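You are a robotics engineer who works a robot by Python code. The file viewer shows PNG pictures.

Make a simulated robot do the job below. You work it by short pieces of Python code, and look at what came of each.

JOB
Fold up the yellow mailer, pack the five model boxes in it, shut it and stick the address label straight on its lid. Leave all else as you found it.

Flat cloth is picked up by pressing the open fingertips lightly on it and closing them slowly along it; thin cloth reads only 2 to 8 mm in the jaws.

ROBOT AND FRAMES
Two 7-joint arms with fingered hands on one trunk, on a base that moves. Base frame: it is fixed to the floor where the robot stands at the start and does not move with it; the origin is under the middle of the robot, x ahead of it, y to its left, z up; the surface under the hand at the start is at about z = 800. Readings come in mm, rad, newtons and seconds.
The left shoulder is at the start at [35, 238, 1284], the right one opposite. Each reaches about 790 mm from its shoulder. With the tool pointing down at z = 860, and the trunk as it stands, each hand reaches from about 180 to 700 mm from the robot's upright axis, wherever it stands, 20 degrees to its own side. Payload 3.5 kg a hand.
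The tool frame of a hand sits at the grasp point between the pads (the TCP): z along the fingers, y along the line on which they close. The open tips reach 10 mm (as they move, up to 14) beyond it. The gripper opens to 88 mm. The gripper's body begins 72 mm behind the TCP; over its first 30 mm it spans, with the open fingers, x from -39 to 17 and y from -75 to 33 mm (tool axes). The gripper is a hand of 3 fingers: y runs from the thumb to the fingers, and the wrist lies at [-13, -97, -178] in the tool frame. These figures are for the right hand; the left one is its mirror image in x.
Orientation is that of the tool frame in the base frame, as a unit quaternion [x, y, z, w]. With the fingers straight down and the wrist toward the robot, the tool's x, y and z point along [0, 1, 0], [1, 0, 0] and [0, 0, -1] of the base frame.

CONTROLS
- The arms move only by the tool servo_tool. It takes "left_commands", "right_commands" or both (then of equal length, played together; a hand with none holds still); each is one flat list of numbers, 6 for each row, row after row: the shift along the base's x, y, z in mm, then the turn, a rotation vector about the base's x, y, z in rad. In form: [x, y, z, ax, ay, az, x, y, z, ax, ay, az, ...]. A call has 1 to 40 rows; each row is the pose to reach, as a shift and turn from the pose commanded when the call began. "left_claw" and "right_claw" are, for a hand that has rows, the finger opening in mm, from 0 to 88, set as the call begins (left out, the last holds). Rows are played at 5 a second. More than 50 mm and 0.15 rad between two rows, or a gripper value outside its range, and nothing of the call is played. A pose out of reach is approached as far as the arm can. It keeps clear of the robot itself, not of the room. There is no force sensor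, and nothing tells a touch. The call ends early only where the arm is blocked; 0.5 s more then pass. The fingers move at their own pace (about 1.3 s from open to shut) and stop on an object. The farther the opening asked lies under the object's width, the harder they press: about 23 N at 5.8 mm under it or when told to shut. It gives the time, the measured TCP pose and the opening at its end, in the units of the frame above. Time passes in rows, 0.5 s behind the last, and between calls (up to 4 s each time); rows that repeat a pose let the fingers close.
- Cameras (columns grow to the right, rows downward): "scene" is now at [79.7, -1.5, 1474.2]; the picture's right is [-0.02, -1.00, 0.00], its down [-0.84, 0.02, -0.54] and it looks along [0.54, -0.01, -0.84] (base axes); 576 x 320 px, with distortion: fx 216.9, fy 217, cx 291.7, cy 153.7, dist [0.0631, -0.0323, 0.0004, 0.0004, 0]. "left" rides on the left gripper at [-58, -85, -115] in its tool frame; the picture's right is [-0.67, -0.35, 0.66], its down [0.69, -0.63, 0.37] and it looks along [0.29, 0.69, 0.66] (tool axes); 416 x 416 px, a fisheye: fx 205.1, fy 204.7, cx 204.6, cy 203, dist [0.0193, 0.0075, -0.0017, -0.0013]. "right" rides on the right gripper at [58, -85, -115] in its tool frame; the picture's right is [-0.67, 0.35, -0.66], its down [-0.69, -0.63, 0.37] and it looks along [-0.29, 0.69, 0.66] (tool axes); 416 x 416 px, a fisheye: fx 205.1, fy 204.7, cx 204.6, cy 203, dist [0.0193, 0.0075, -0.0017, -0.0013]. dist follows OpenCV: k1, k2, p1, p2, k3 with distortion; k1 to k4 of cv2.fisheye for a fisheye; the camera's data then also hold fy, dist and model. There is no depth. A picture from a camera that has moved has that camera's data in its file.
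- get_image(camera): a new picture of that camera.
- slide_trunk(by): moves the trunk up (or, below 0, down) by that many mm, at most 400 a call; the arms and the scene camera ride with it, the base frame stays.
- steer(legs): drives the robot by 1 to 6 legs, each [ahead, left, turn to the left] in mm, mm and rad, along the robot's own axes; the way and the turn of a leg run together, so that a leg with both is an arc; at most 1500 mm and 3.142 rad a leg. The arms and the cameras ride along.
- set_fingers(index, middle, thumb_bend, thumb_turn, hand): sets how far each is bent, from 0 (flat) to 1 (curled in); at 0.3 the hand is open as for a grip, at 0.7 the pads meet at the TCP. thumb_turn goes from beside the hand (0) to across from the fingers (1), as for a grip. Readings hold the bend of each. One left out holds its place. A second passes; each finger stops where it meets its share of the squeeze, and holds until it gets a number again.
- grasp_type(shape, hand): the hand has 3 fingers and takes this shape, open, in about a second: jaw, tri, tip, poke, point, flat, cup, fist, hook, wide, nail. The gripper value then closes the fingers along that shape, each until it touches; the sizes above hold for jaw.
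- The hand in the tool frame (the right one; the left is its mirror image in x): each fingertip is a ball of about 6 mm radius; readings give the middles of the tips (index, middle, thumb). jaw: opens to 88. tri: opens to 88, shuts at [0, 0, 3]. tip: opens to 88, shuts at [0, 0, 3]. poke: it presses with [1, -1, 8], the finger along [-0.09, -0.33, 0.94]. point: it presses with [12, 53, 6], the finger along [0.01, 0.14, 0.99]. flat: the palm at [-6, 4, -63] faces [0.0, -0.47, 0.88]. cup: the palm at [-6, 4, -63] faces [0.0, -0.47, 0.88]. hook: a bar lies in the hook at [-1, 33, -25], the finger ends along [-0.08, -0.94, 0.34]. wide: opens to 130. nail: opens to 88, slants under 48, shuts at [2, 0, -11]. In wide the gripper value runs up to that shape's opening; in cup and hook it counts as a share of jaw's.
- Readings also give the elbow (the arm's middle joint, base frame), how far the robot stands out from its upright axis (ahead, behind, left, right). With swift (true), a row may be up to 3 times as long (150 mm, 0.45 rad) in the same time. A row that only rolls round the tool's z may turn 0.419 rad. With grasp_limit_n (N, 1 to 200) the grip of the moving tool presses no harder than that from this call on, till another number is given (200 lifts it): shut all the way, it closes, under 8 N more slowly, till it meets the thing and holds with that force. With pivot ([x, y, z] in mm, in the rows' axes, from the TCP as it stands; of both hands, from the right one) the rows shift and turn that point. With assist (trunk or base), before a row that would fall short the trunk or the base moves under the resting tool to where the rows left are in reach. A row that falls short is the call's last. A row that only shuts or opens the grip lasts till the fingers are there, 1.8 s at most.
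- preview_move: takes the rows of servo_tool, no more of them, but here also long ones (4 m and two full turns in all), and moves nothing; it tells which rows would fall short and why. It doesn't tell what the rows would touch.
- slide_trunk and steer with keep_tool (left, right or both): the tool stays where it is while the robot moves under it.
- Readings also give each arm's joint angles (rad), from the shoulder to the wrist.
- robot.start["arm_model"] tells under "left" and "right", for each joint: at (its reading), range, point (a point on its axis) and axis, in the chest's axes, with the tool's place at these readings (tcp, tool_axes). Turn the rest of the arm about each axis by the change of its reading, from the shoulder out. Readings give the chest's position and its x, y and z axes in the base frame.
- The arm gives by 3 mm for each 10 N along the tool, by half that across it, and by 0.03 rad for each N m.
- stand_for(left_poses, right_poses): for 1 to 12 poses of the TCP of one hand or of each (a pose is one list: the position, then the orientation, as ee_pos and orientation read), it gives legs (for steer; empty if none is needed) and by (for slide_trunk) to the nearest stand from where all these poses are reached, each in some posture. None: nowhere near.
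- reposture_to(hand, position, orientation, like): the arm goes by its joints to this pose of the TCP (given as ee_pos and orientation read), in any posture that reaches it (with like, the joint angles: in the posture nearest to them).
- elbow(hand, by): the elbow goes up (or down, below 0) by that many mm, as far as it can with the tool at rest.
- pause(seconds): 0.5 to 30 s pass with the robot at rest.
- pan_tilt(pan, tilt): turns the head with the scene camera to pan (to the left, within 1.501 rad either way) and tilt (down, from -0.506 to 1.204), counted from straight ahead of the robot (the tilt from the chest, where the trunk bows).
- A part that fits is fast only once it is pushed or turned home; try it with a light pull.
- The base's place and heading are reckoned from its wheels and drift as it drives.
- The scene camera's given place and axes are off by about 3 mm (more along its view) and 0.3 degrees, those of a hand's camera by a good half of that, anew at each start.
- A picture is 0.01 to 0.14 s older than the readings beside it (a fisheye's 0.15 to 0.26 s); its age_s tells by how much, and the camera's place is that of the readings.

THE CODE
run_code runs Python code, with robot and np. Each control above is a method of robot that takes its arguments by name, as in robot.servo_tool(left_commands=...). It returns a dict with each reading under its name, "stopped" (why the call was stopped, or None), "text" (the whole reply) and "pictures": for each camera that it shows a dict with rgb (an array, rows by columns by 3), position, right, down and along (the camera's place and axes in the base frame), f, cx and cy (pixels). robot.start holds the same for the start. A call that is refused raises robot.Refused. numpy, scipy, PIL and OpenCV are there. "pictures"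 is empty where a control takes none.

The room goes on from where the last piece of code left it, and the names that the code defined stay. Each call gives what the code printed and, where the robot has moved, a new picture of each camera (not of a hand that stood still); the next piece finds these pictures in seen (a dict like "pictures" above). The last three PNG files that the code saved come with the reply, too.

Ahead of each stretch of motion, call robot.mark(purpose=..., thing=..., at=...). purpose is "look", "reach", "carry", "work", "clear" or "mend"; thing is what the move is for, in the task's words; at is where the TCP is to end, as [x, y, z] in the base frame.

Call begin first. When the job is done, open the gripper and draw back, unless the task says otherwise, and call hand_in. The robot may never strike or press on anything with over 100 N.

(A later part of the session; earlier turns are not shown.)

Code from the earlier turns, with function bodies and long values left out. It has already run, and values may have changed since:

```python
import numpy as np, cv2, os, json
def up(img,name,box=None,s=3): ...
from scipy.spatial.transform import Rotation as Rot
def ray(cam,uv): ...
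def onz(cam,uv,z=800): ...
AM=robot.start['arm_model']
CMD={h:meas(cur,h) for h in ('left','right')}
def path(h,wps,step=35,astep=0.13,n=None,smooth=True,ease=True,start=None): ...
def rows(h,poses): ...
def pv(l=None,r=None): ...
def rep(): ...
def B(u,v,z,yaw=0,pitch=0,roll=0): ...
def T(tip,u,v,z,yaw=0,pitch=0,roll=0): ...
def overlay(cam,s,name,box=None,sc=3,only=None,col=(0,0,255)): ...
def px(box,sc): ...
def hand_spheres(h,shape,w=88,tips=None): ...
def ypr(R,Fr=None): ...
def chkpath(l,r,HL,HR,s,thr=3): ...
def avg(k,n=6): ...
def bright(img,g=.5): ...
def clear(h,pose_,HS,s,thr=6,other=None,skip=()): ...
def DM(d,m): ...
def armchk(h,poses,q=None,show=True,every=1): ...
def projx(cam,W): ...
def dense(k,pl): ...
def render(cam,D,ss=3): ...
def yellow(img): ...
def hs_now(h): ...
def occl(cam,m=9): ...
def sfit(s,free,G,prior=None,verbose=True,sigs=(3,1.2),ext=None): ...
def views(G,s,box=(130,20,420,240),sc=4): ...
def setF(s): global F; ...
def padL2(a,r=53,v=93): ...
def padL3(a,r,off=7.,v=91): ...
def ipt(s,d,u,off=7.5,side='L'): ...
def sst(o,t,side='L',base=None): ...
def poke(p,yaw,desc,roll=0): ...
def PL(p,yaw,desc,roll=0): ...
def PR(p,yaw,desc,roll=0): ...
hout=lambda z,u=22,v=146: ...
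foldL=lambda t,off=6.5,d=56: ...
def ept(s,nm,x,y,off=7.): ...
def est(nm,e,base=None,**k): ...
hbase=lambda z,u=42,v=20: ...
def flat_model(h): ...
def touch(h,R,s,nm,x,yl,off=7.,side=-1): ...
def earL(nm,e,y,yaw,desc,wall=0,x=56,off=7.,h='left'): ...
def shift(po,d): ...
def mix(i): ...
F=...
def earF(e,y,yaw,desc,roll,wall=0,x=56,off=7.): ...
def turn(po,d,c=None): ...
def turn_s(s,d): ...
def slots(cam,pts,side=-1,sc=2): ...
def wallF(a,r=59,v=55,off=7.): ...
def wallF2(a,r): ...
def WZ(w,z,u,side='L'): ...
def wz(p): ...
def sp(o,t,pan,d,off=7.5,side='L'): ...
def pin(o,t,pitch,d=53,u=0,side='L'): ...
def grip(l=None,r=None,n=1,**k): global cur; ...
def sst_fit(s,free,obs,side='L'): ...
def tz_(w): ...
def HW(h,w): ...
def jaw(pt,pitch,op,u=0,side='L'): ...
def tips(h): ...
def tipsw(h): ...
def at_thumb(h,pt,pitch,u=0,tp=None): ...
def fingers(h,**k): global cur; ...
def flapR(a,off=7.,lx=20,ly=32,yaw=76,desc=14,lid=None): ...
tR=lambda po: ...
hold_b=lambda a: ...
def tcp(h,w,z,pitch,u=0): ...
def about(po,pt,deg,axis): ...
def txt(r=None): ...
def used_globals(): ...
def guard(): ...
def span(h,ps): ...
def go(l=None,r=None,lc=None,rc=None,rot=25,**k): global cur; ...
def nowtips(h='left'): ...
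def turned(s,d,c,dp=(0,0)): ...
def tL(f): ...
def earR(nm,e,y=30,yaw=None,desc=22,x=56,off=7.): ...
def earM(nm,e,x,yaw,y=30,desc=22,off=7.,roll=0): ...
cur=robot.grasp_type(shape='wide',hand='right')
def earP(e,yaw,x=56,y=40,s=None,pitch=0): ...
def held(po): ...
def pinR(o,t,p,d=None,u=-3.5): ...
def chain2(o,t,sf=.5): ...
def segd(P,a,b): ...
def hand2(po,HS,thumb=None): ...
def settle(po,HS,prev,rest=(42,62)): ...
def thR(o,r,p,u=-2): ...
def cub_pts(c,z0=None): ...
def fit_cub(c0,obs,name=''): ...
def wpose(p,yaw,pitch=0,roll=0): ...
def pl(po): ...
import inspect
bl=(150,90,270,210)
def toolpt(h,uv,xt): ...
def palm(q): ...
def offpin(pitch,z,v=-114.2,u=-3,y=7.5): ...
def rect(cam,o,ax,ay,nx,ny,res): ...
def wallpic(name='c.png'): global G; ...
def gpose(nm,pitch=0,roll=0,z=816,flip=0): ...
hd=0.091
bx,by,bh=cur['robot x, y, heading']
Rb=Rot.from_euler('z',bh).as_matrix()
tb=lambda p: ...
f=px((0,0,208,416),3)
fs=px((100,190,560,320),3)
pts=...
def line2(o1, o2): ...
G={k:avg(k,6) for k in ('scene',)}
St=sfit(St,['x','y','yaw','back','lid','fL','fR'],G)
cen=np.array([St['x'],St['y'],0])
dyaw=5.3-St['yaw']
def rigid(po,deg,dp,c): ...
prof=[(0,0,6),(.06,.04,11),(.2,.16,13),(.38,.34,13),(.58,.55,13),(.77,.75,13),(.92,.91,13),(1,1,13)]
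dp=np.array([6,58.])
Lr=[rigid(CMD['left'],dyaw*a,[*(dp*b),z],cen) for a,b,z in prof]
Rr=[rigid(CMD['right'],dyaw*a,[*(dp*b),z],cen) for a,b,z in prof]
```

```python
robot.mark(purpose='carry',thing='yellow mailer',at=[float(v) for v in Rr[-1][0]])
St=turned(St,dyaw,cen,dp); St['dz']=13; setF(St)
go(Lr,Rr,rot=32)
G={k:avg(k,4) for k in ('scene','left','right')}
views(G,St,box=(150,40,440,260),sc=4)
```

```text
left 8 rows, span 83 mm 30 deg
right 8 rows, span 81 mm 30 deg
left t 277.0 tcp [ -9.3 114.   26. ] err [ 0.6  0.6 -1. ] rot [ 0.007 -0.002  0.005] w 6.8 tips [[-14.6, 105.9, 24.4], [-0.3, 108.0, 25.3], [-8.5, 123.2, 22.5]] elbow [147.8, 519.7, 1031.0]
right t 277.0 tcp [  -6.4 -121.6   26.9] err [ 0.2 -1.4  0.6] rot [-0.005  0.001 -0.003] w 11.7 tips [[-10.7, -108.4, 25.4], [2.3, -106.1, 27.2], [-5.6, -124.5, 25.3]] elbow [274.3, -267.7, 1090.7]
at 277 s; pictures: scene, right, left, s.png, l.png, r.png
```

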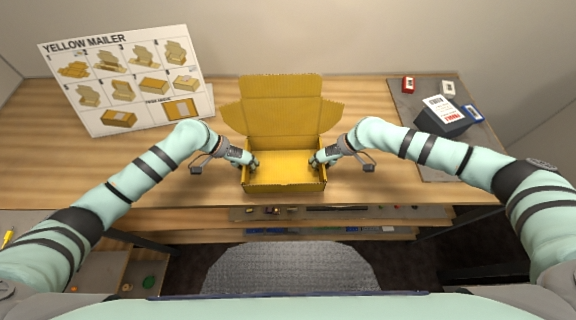

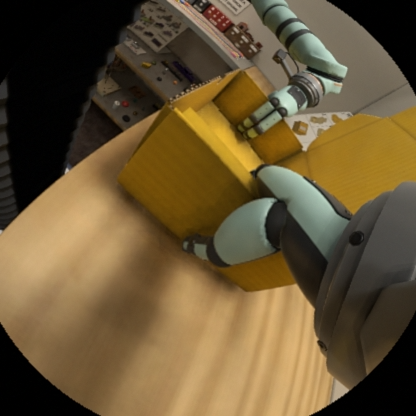

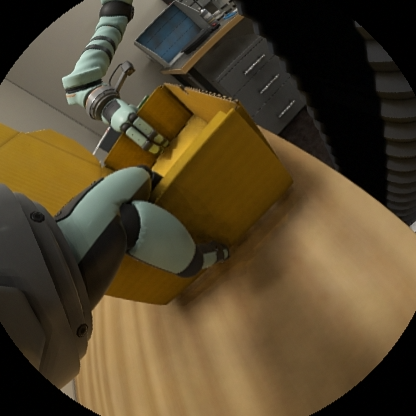

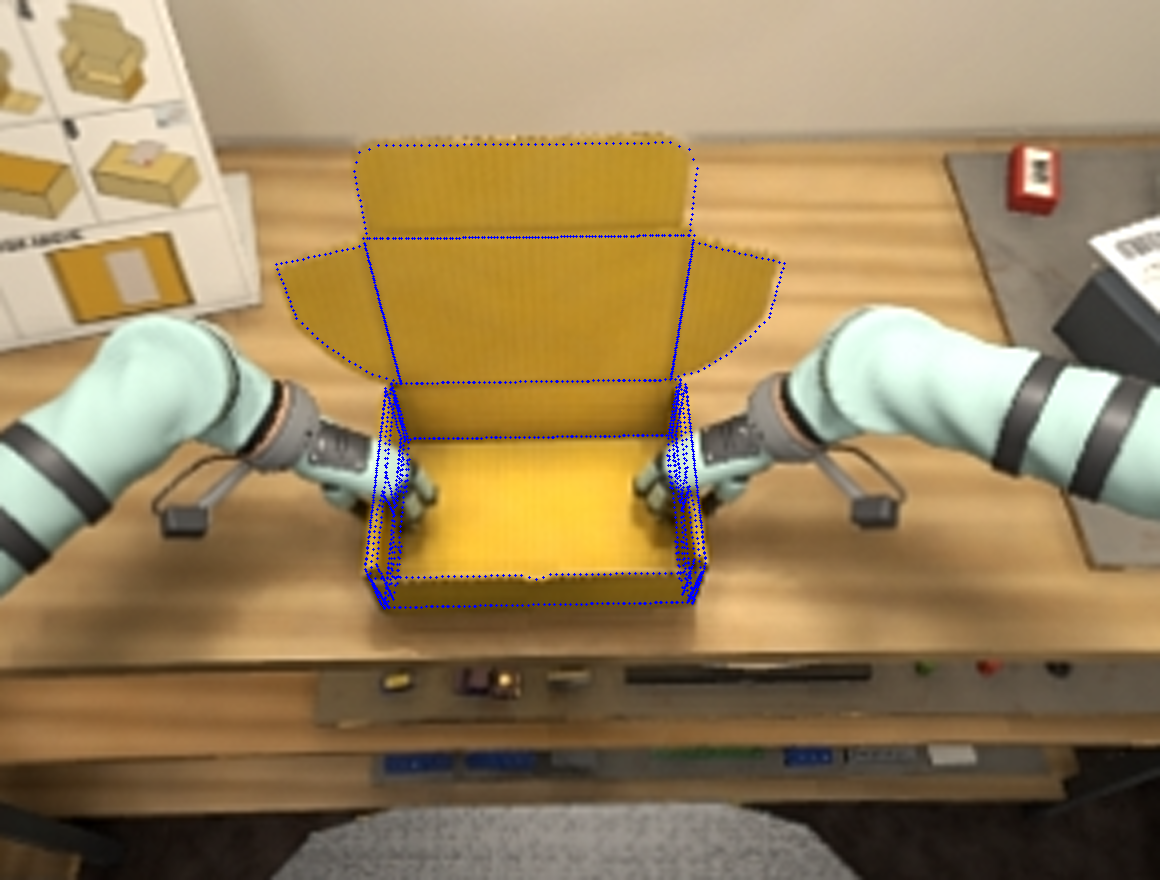

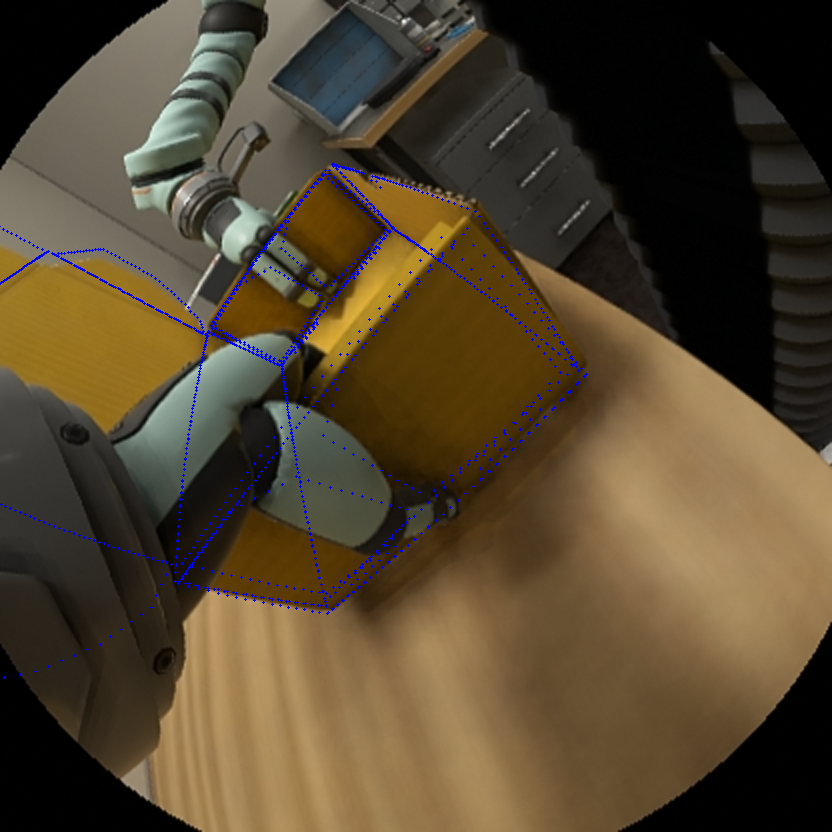

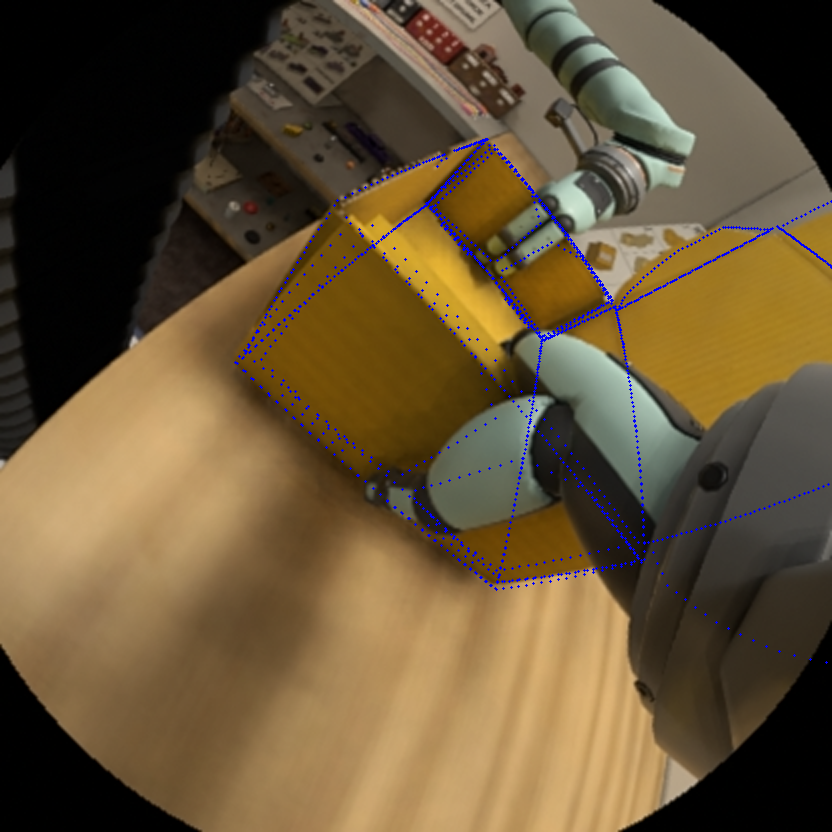

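```python
b0=np.array(cur['robot x, y, heading']); 
robot.mark(purpose='carry',thing='yellow mailer',at=[float(v) for v in CMD['right'][0]+[61.6,-235.4,0]])
cur=robot.steer(legs=[[40,-240,0]]); print(cur['stopped']); txt()
b1=np.array(cur['robot x, y, heading']); print(b0,b1,cur['chest position'],cur['stands out'])
dh=np.degrees(b1[2]-b0[2])
for h in ('left','right'): CMD[h]=rigid(CMD[h],dh,[*(b1-b0)[:2],0],np.r_[b0[:2],0])
St=turned(St,dh,b0,(b1-b0)[:2]); setF(St); rep()
G={k:avg(k,4) for k in ('scene',)}
overlay(G['scene'],St,'s.png',sc=3)
```

```text
None
[6.300e+00 1.115e+02 9.100e-02] [ 6.690e+01 -1.178e+02  9.000e-02] [54.2, -121.5, 1247.7] [482.0, 245.0, 470.0, 479.0]
left t 279.4 tcp [-11.7 110.1  27.1] err [-1.9 -3.3  0.1] rot [ 0.007 -0.     0.004] w 6.7 tips [[-17.1, 102.0, 25.6], [-2.8, 104.1, 26.3], [-10.9, 118.5, 24.7]] elbow [208.3, 287.9, 1030.6]
right t 279.4 tcp [  -7.1 -126.    27.4] err [-0.6 -5.8  1.1] rot [-0.003 -0.001 -0.008] w 11.7 tips [[-11.4, -112.8, 25.9], [1.7, -110.6, 27.7], [-5.6, -128.3, 26.0]] elbow [335.1, -503.5, 1088.0]
at 279 s; pictures: scene, right, left, s.png
```

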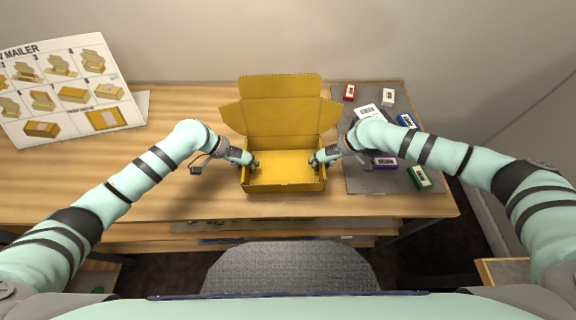

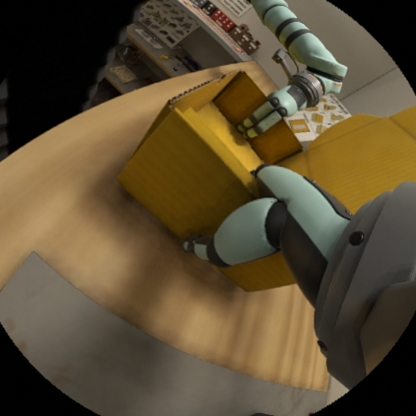

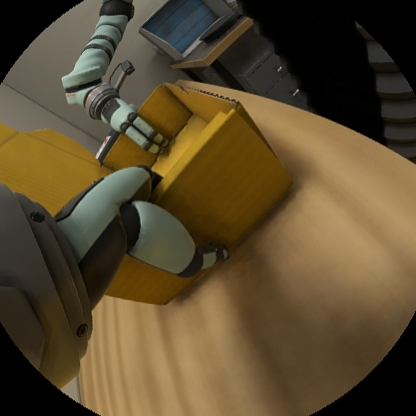

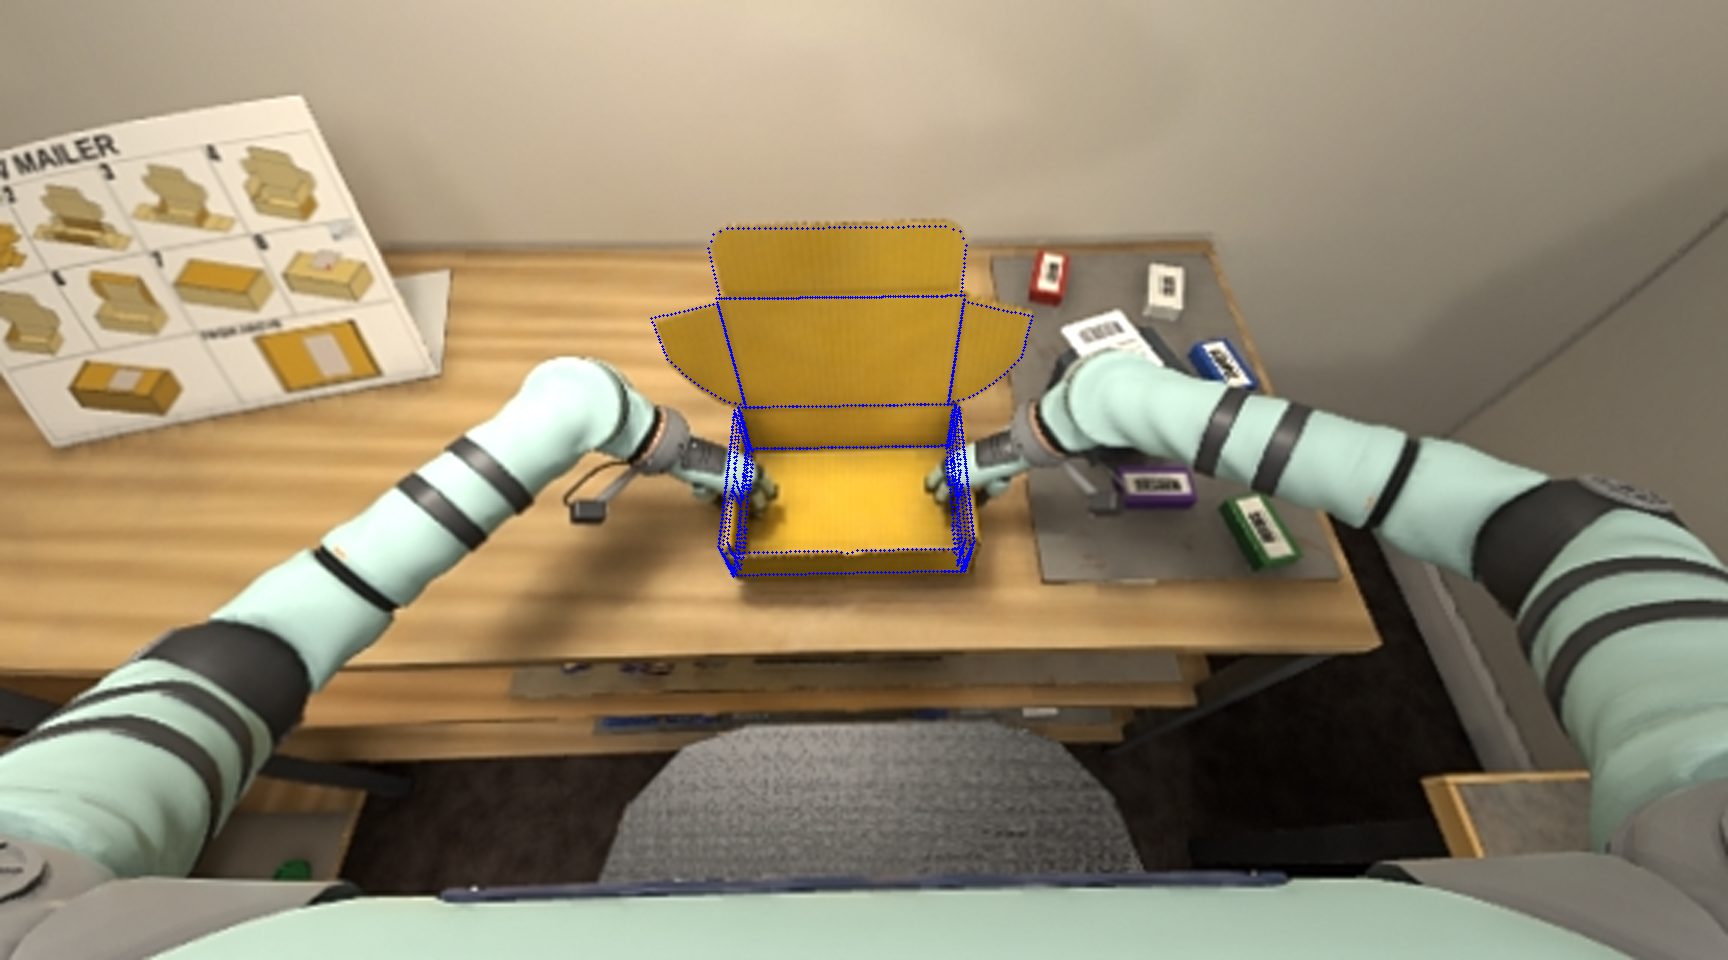

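```python
d=F.R@np.array([-1.4,-4.2,0.3])
for h in ('left','right'): CMD[h]=(CMD[h][0]+d,CMD[h][1])
St['x']+=d[0]; St['y']+=d[1]; St['dz']=0; setF(St)
Lr=[shift(CMD['left'],[0,0,z]) for z in (-6,-11,-13.5)]; Rr=[shift(CMD['right'],[0,0,z]) for z in (-6,-11,-13.5)]
robot.mark(purpose='carry',thing='yellow mailer',at=[float(v) for v in Rr[-1][0]])
go(Lr,Rr)
G={k:avg(k,6) for k in ('scene','left','right')}
St=sfit(St,['x','y','yaw','front','back','lid','fL','fR','tuck'],G); setF(St); rep()
wallpic()
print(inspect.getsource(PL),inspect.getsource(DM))
```

```text
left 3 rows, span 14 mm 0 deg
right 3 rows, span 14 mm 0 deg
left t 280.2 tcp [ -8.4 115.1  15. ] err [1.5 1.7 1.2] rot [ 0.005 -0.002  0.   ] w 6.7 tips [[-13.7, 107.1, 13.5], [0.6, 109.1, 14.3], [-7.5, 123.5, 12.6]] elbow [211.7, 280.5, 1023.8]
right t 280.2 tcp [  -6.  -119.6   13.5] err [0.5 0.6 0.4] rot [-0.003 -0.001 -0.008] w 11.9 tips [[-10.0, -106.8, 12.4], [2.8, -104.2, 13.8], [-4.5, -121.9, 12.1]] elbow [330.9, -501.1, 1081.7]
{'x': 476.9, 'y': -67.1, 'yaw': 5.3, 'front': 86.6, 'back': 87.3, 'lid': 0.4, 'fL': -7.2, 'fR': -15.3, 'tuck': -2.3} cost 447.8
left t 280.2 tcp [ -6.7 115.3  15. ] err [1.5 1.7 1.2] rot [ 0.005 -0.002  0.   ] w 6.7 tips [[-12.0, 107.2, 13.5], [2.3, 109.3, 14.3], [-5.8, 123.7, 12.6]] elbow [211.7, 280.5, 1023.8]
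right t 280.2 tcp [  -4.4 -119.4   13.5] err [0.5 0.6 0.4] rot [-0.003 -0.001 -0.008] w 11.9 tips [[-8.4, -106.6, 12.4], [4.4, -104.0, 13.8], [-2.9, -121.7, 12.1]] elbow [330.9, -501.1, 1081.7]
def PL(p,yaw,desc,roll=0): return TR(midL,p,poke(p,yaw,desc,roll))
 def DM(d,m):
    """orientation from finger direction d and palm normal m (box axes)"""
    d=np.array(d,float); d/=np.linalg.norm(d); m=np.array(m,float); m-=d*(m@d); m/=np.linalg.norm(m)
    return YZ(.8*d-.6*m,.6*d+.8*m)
at 280 s; pictures: scene, right, left, c.png
```

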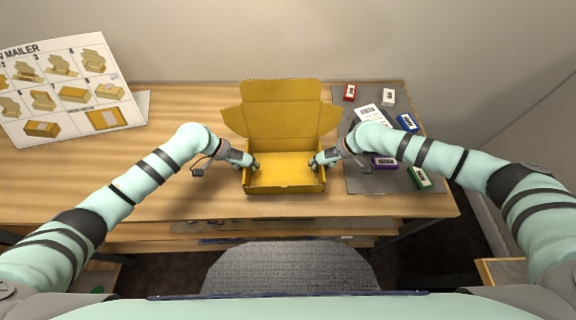

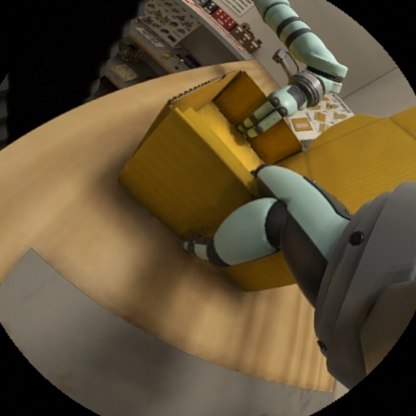

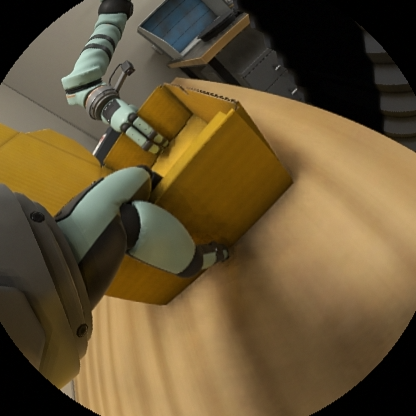

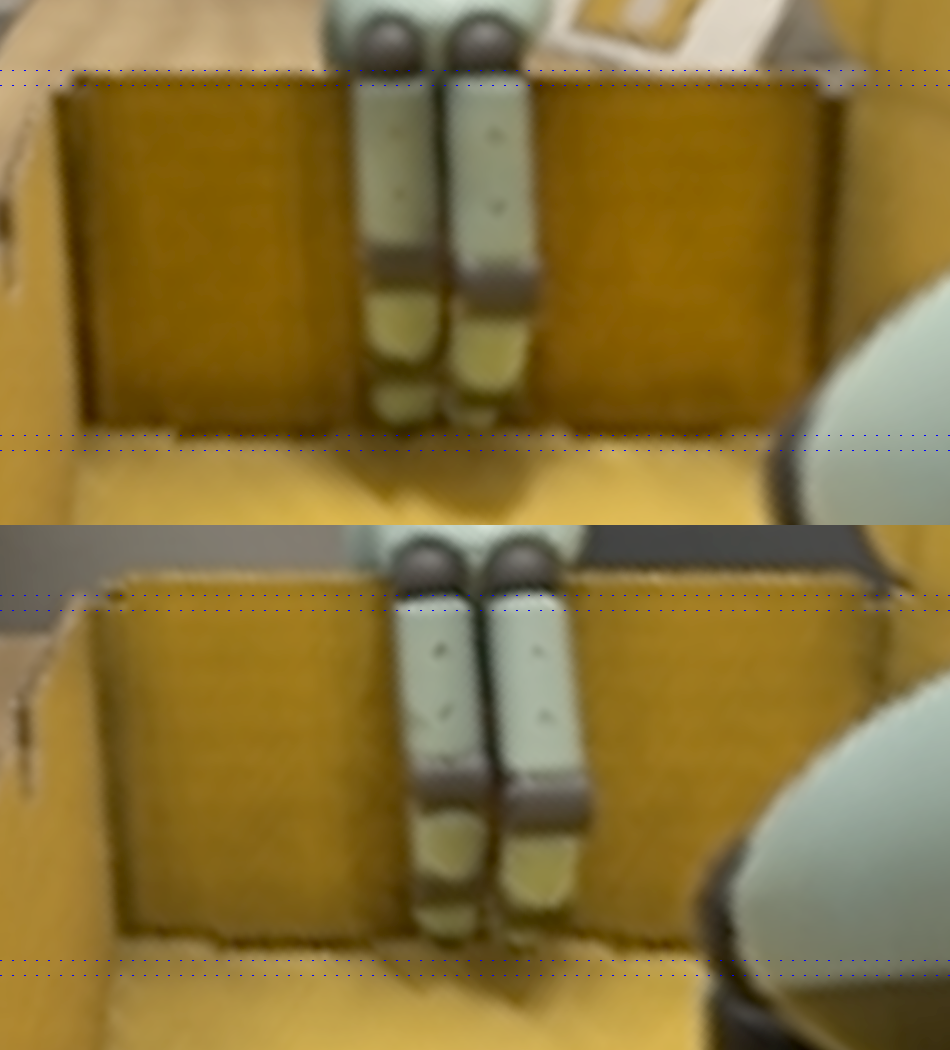

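```python
robot.mark(purpose='clear',thing='left wall of the yellow mailer',at=[float(v) for v in CMD['left'][0]])
grip(l=30); txt()
wallpic()
up(bright(G['left']['rgb'],.8),'l.png',bl,8)
```

```text
left t 281.8 tcp [ -6.7 112.6  12.8] err [ 1.5 -1.  -1. ] rot [ 0.005 -0.002  0.002] w 30.4 tips [[-12.6, 91.9, 11.4], [1.7, 92.0, 11.0], [-4.7, 134.3, 9.3]] elbow [210.4, 282.3, 1026.1]
right t 281.8 tcp [  -5.2 -119.4   13.4] err [-0.3  0.7  0.3] rot [-0.001  0.001 -0.006] w 9.6 tips [[-10.3, -104.8, 11.8], [5.6, -103.5, 11.9], [-3.7, -121.2, 11.8]] elbow [330.1, -499.6, 1081.8]
at 282 s; pictures: scene, left, c.png, l.png
```

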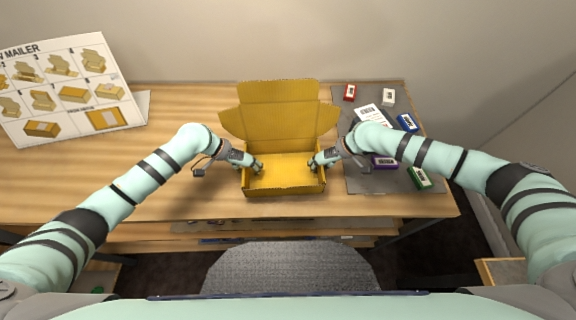

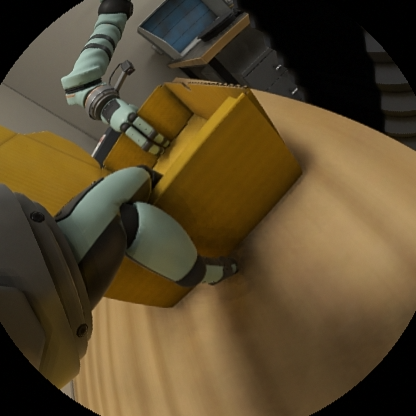

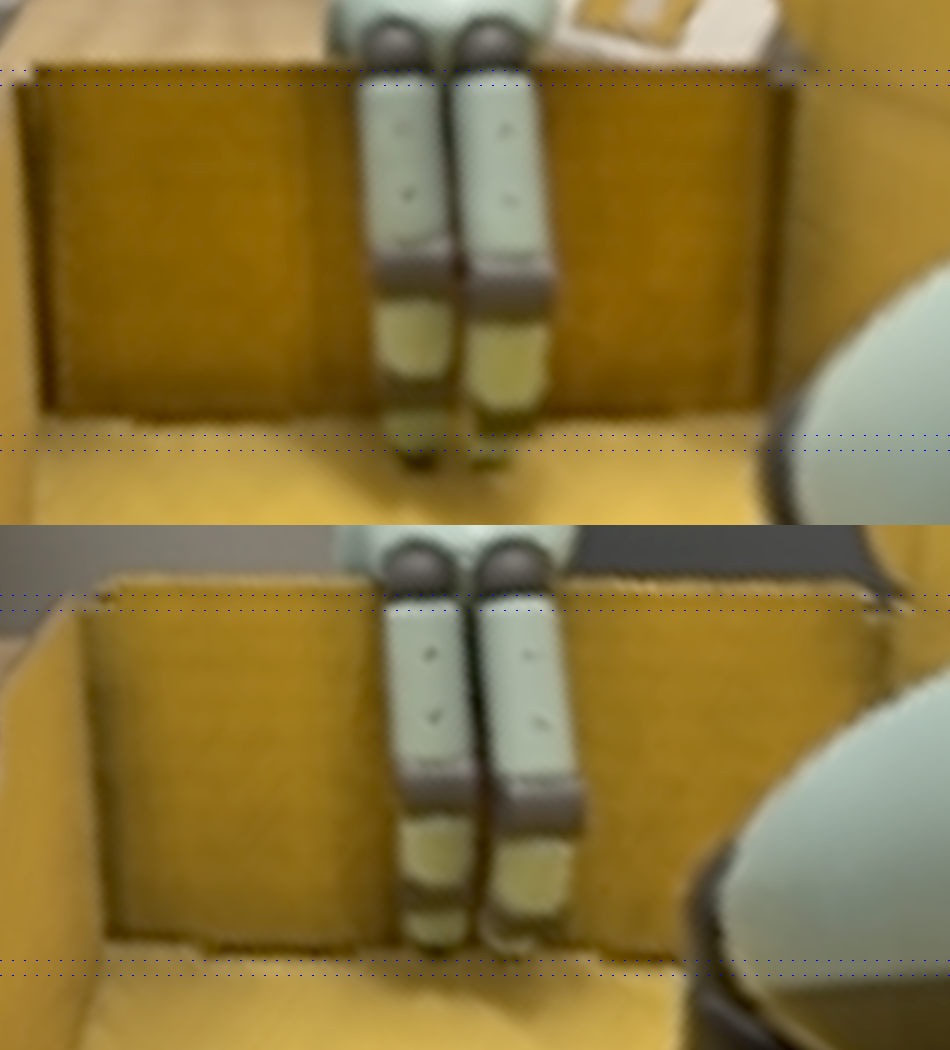

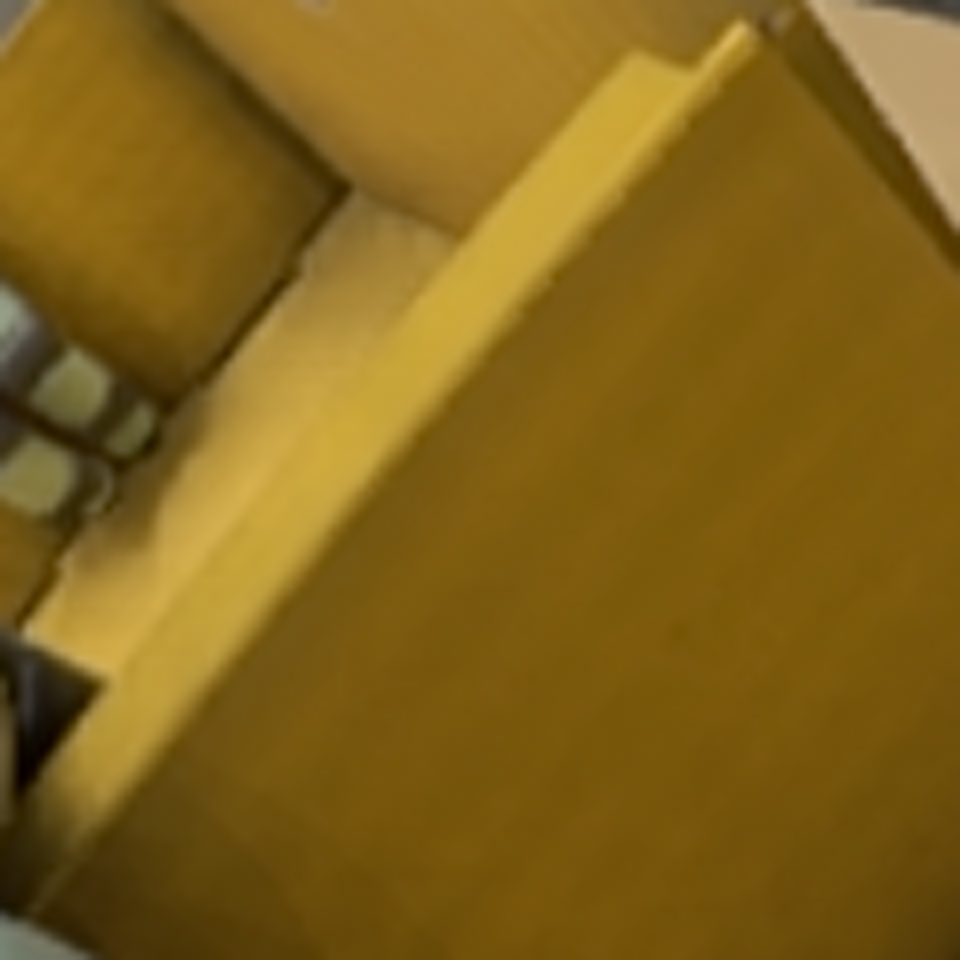

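```python
G={k:avg(k,6) for k in ('scene','left','right')}
St.update(fL=0,fR=0,tuck=0,front=86,back=86)
St=sfit(dict(St,yaw=7.5,x=472),['x','y','yaw','back','lid'],G); setF(St); rep()
def HP(h):
    Pn,Rd,Nm=hand_spheres(h,'tip',20); Pn=Pn.copy(); sg=1 if h=='right' else -1
    ch={'ix':[(12,25,-65),(6.5,13,-31),(3.5,6,-13),(1.5,1,2.4)],'th':[(2,-28,-77),(2,-36,-42),(2,-16,-24),(2,0,-30)]}
    for n,pts in ch.items():
        for k in range(3):
            i=np.where(Nm==n+str(k))[0]; a,b=np.array(pts[k],float),np.array(pts[k+1],float); Pn[i]=(a+(b-a)*np.linspace(0,1,len(i))[:,None])*[sg,1,1]
    return Pn,Rd,Nm
tipP=[-1.5,1,2.4]
p0=F.l(CMD['left'][0]); print(p0,ypr(CMD['left'][1]))
wps=[shift(CMD['left'],[0,0,45]),B(p0[0]-4,p0[1]-8,97,-91,7),B(-35,20,118,-86,15),T(tipP,-50,-75,108,-82,22)]
Lr=path('left',wps,step=40)
chkpath(Lr,None,HW('left',30),HW('right',8),St,thr=5)
pk=T(tipP,-50,-110.3,78.8+6,-82,22); print(clear('left',pk,HP('left'),St,10,other=(CMD['right'],HW('right',8))))
armchk('left',Lr+[pk],every=3); pv(Lr+[pk]); print([F.l(q[0]).round(0).tolist() for q in Lr])
```

```text
{'x': 472.3, 'y': -64.5, 'yaw': 7.8, 'back': 78.9, 'lid': 9.6} cost 547.2
left t 281.8 tcp [  2.5 109.6  12.8] err [ 1.4 -1.1 -1. ] rot [ 0.005 -0.002  0.002] w 30.4 tips [[-4.3, 89.2, 11.4], [10.0, 88.6, 11.0], [5.5, 131.2, 9.3]] elbow [210.4, 282.3, 1026.1]
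right t 281.8 tcp [  -6.3 -122.2   13.4] err [-0.3  0.7  0.3] rot [-0.001  0.001 -0.006] w 9.6 tips [[-10.7, -107.4, 11.8], [5.2, -106.8, 11.9], [-4.9, -124.1, 11.8]] elbow [330.1, -499.6, 1081.8]
[  1.06202131 110.65553708  13.8       ] [-95.   5.   0.]
  row 2 L {'th2-oL-': 3.9} R {}
  row 8 L {'HAND mi2/palm': 24.0} R {}
{'ix2-sR-': 2.3, 'ix2-iR-': 3.8, 'ix2-eFR+': 5.6, 'ix2-oR+': 5.7, 'HAND ix2/palm': 18.0}
0 err 0.0 table 154 sign 292 reach 461 wrist [ 24. 221. 202.] elbow [ 212.  288. 1033.] [ 0.5   0.64 -0.66  1.54  1.81 -1.37 -0.74]
3 err 0.0 table 201 sign 334 reach 399 wrist [-13. 194. 268.] elbow [ 207.  300. 1040.] [ 0.48  0.68 -0.63  1.85  1.73 -1.28 -0.41]
6 err 0.0 table 165 sign 414 reach 398 wrist [-53. 100. 246.] elbow [206. 227. 995.] [ 0.45  0.41 -0.71  1.86  1.38 -1.1  -0.27]
8 err 0.0 table 148 sign 447 reach 431 wrist [-58.  48. 215.] elbow [208. 179. 982.] [ 0.45  0.25 -0.77  1.7   1.25 -1.01 -0.33]
preview: every row is in reach
left fingertips at the last pose, as now bent (base frame): [[441.0, -201.0, 891.0], [454.0, -196.0, 890.0], [435.0, -161.0, 876.0]]
[[1.0, 111.0, 33.0], [0.0, 110.0, 73.0], [-6.0, 97.0, 102.0], [-21.0, 63.0, 113.0], [-35.0, 22.0, 118.0], [-40.0, -15.0, 117.0], [-46.0, -54.0, 114.0], [-49.0, -73.0, 110.0]]
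at 282 s; pictures: scene
```

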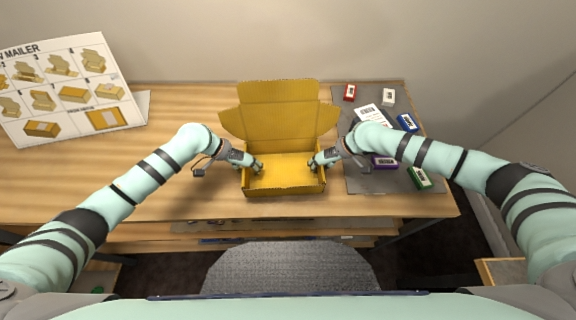

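```python
robot.mark(purpose='reach',thing='top of the right inner wall of the yellow mailer',at=[float(v) for v in pk[0]])
go(Lr,lc=34)
cur=robot.grasp_type(shape='poke',hand='left'); print(cur['stopped'],cur['left_fingertips'],cur['left_bend']); rep()
G={k:avg(k,6) for k in ('scene','left','right')}
St.update(back=86,lid=2)
views(G,St,box=(150,40,440,260),sc=4)
```

```text
left 8 rows, span 213 mm 21 deg
left t 283.9 tcp [-47.1 -74.3 109.1] err [ 1.6 -1.3 -0.8] rot [ 0.01   0.002 -0.002] w 33.7 tips [[-49.2, -97.7, 115.2], [-35.4, -96.1, 114.3], [-49.6, -53.4, 97.6]] elbow [203.9, 210.3, 988.2]
right t 283.9 tcp [  -6.3 -122.7   13.5] err [-0.3  0.2  0.4] rot [ 0.001  0.    -0.002] w 10.1 tips [[-11.3, -107.9, 11.4], [3.5, -107.3, 11.9], [-4.9, -124.6, 11.9]] elbow [330.1, -499.6, 1081.8]
None [[-1.5, 5.0, 4.3], [6.4, -1.8, -37.8], [-8.1, 1.2, -33.2]] [0.68, 0.91, 1.0, 0.96]
left t 285.5 tcp [-47.1 -73.9 109.1] err [ 1.7 -0.9 -0.8] rot [ 0.006 -0.    -0.004] w 0.0 tips [[-47.7, -80.3, 106.9], [-42.9, -57.6, 143.6], [-56.6, -64.0, 140.4]] elbow [203.9, 210.3, 988.2]
right t 285.5 tcp [  -6.3 -122.7   13.4] err [-0.3  0.2  0.3] rot [ 0.001  0.    -0.002] w 10.4 tips [[-10.0, -108.4, 12.3], [3.6, -107.6, 13.4], [-6.1, -124.6, 10.7]] elbow [330.1, -499.6, 1081.8]
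at 285 s; pictures: scene, left, s.png, l.png, r.png
```

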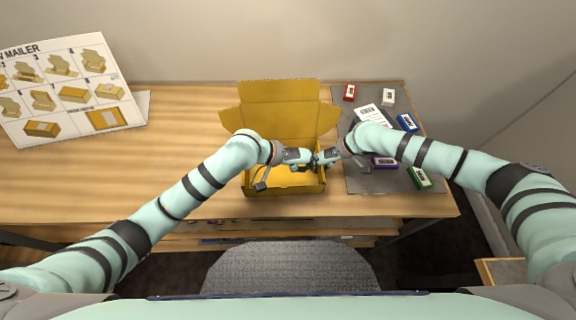

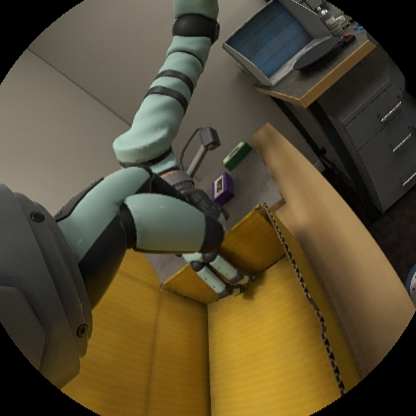

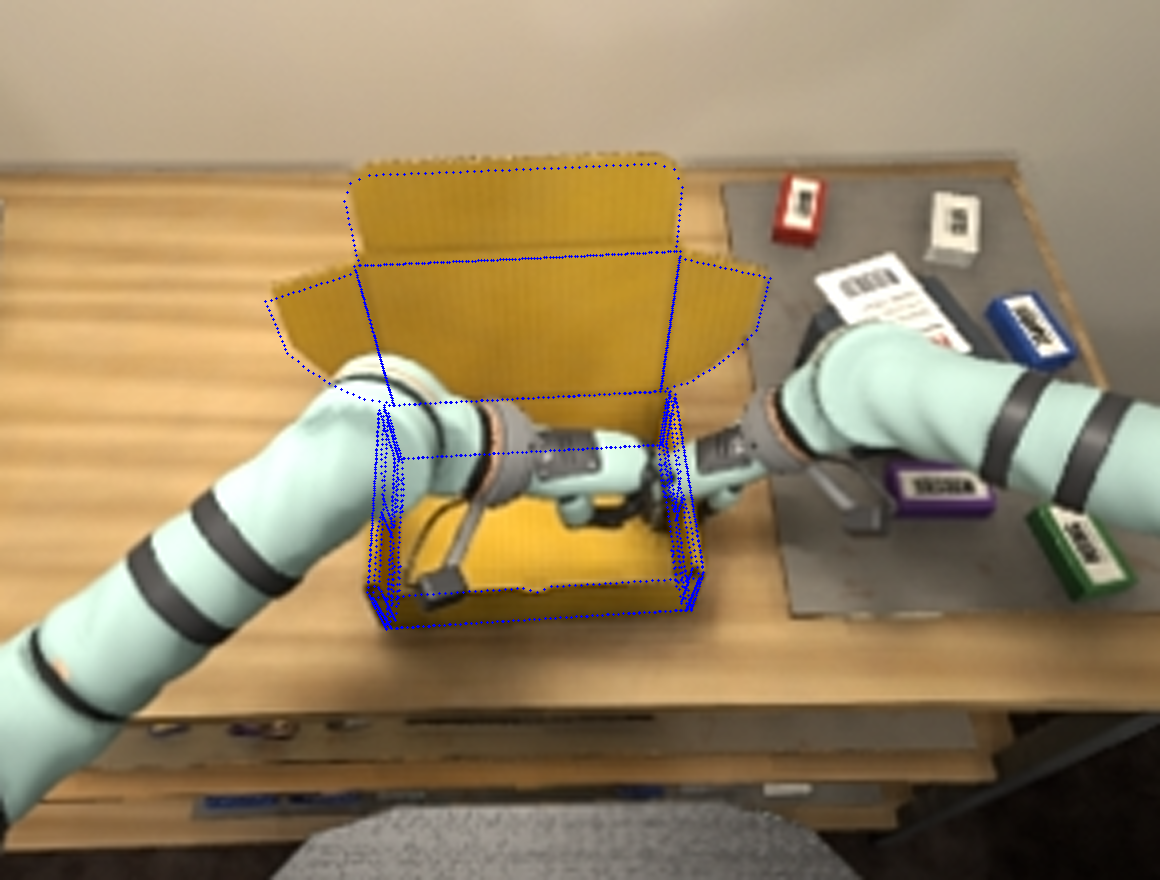

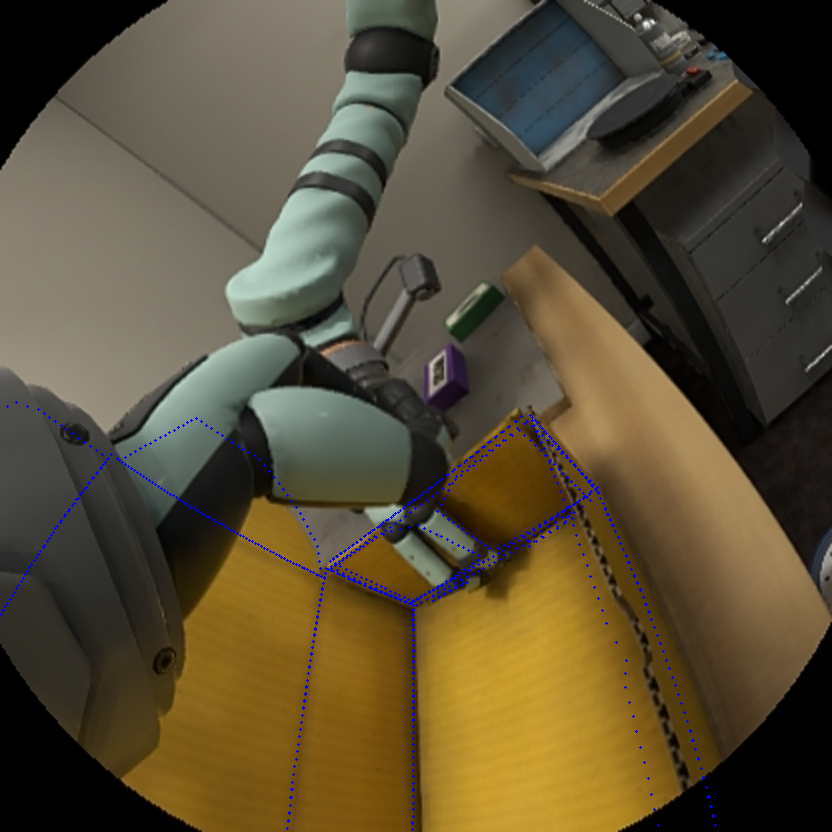

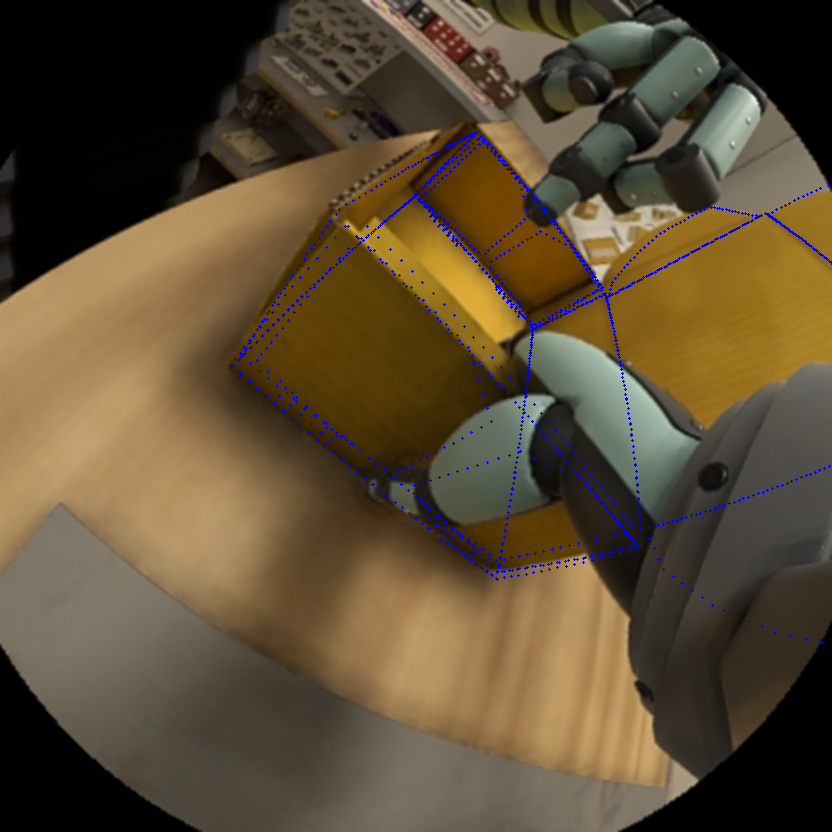

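```python
St=sfit(dict(St,yaw=10.5,x=467),['x','y','yaw','lid'],G); setF(St); rep()
bl3=(195,190,295,290); br3=(150,50,290,190)
overlay(G['left'],St,'l.png',bl3,10,only=['iR','front']); overlay(G['right'],St,'r.png',br3,7,only=['sR','iL','front'])
up(bright(G['left']['rgb'],.7),'c.png',bl3,10)
```

```text
{'x': 469.4, 'y': -64.7, 'yaw': 8.8, 'lid': -0.6} cost 741.2
left t 285.5 tcp [-45.5 -73.3 109.1] err [ 1.7 -0.9 -0.8] rot [ 0.006 -0.    -0.004] w 0.0 tips [[-46.2, -79.7, 106.9], [-41.0, -57.1, 143.6], [-54.9, -63.2, 140.4]] elbow [203.9, 210.3, 988.2]
right t 285.5 tcp [  -5.6 -122.8   13.4] err [-0.3  0.2  0.3] rot [ 0.001  0.    -0.002] w 10.4 tips [[-9.0, -108.5, 12.3], [4.7, -107.9, 13.4], [-5.4, -124.7, 10.7]] elbow [330.1, -499.6, 1081.8]
at 285 s; pictures: l.png, r.png, c.png
```

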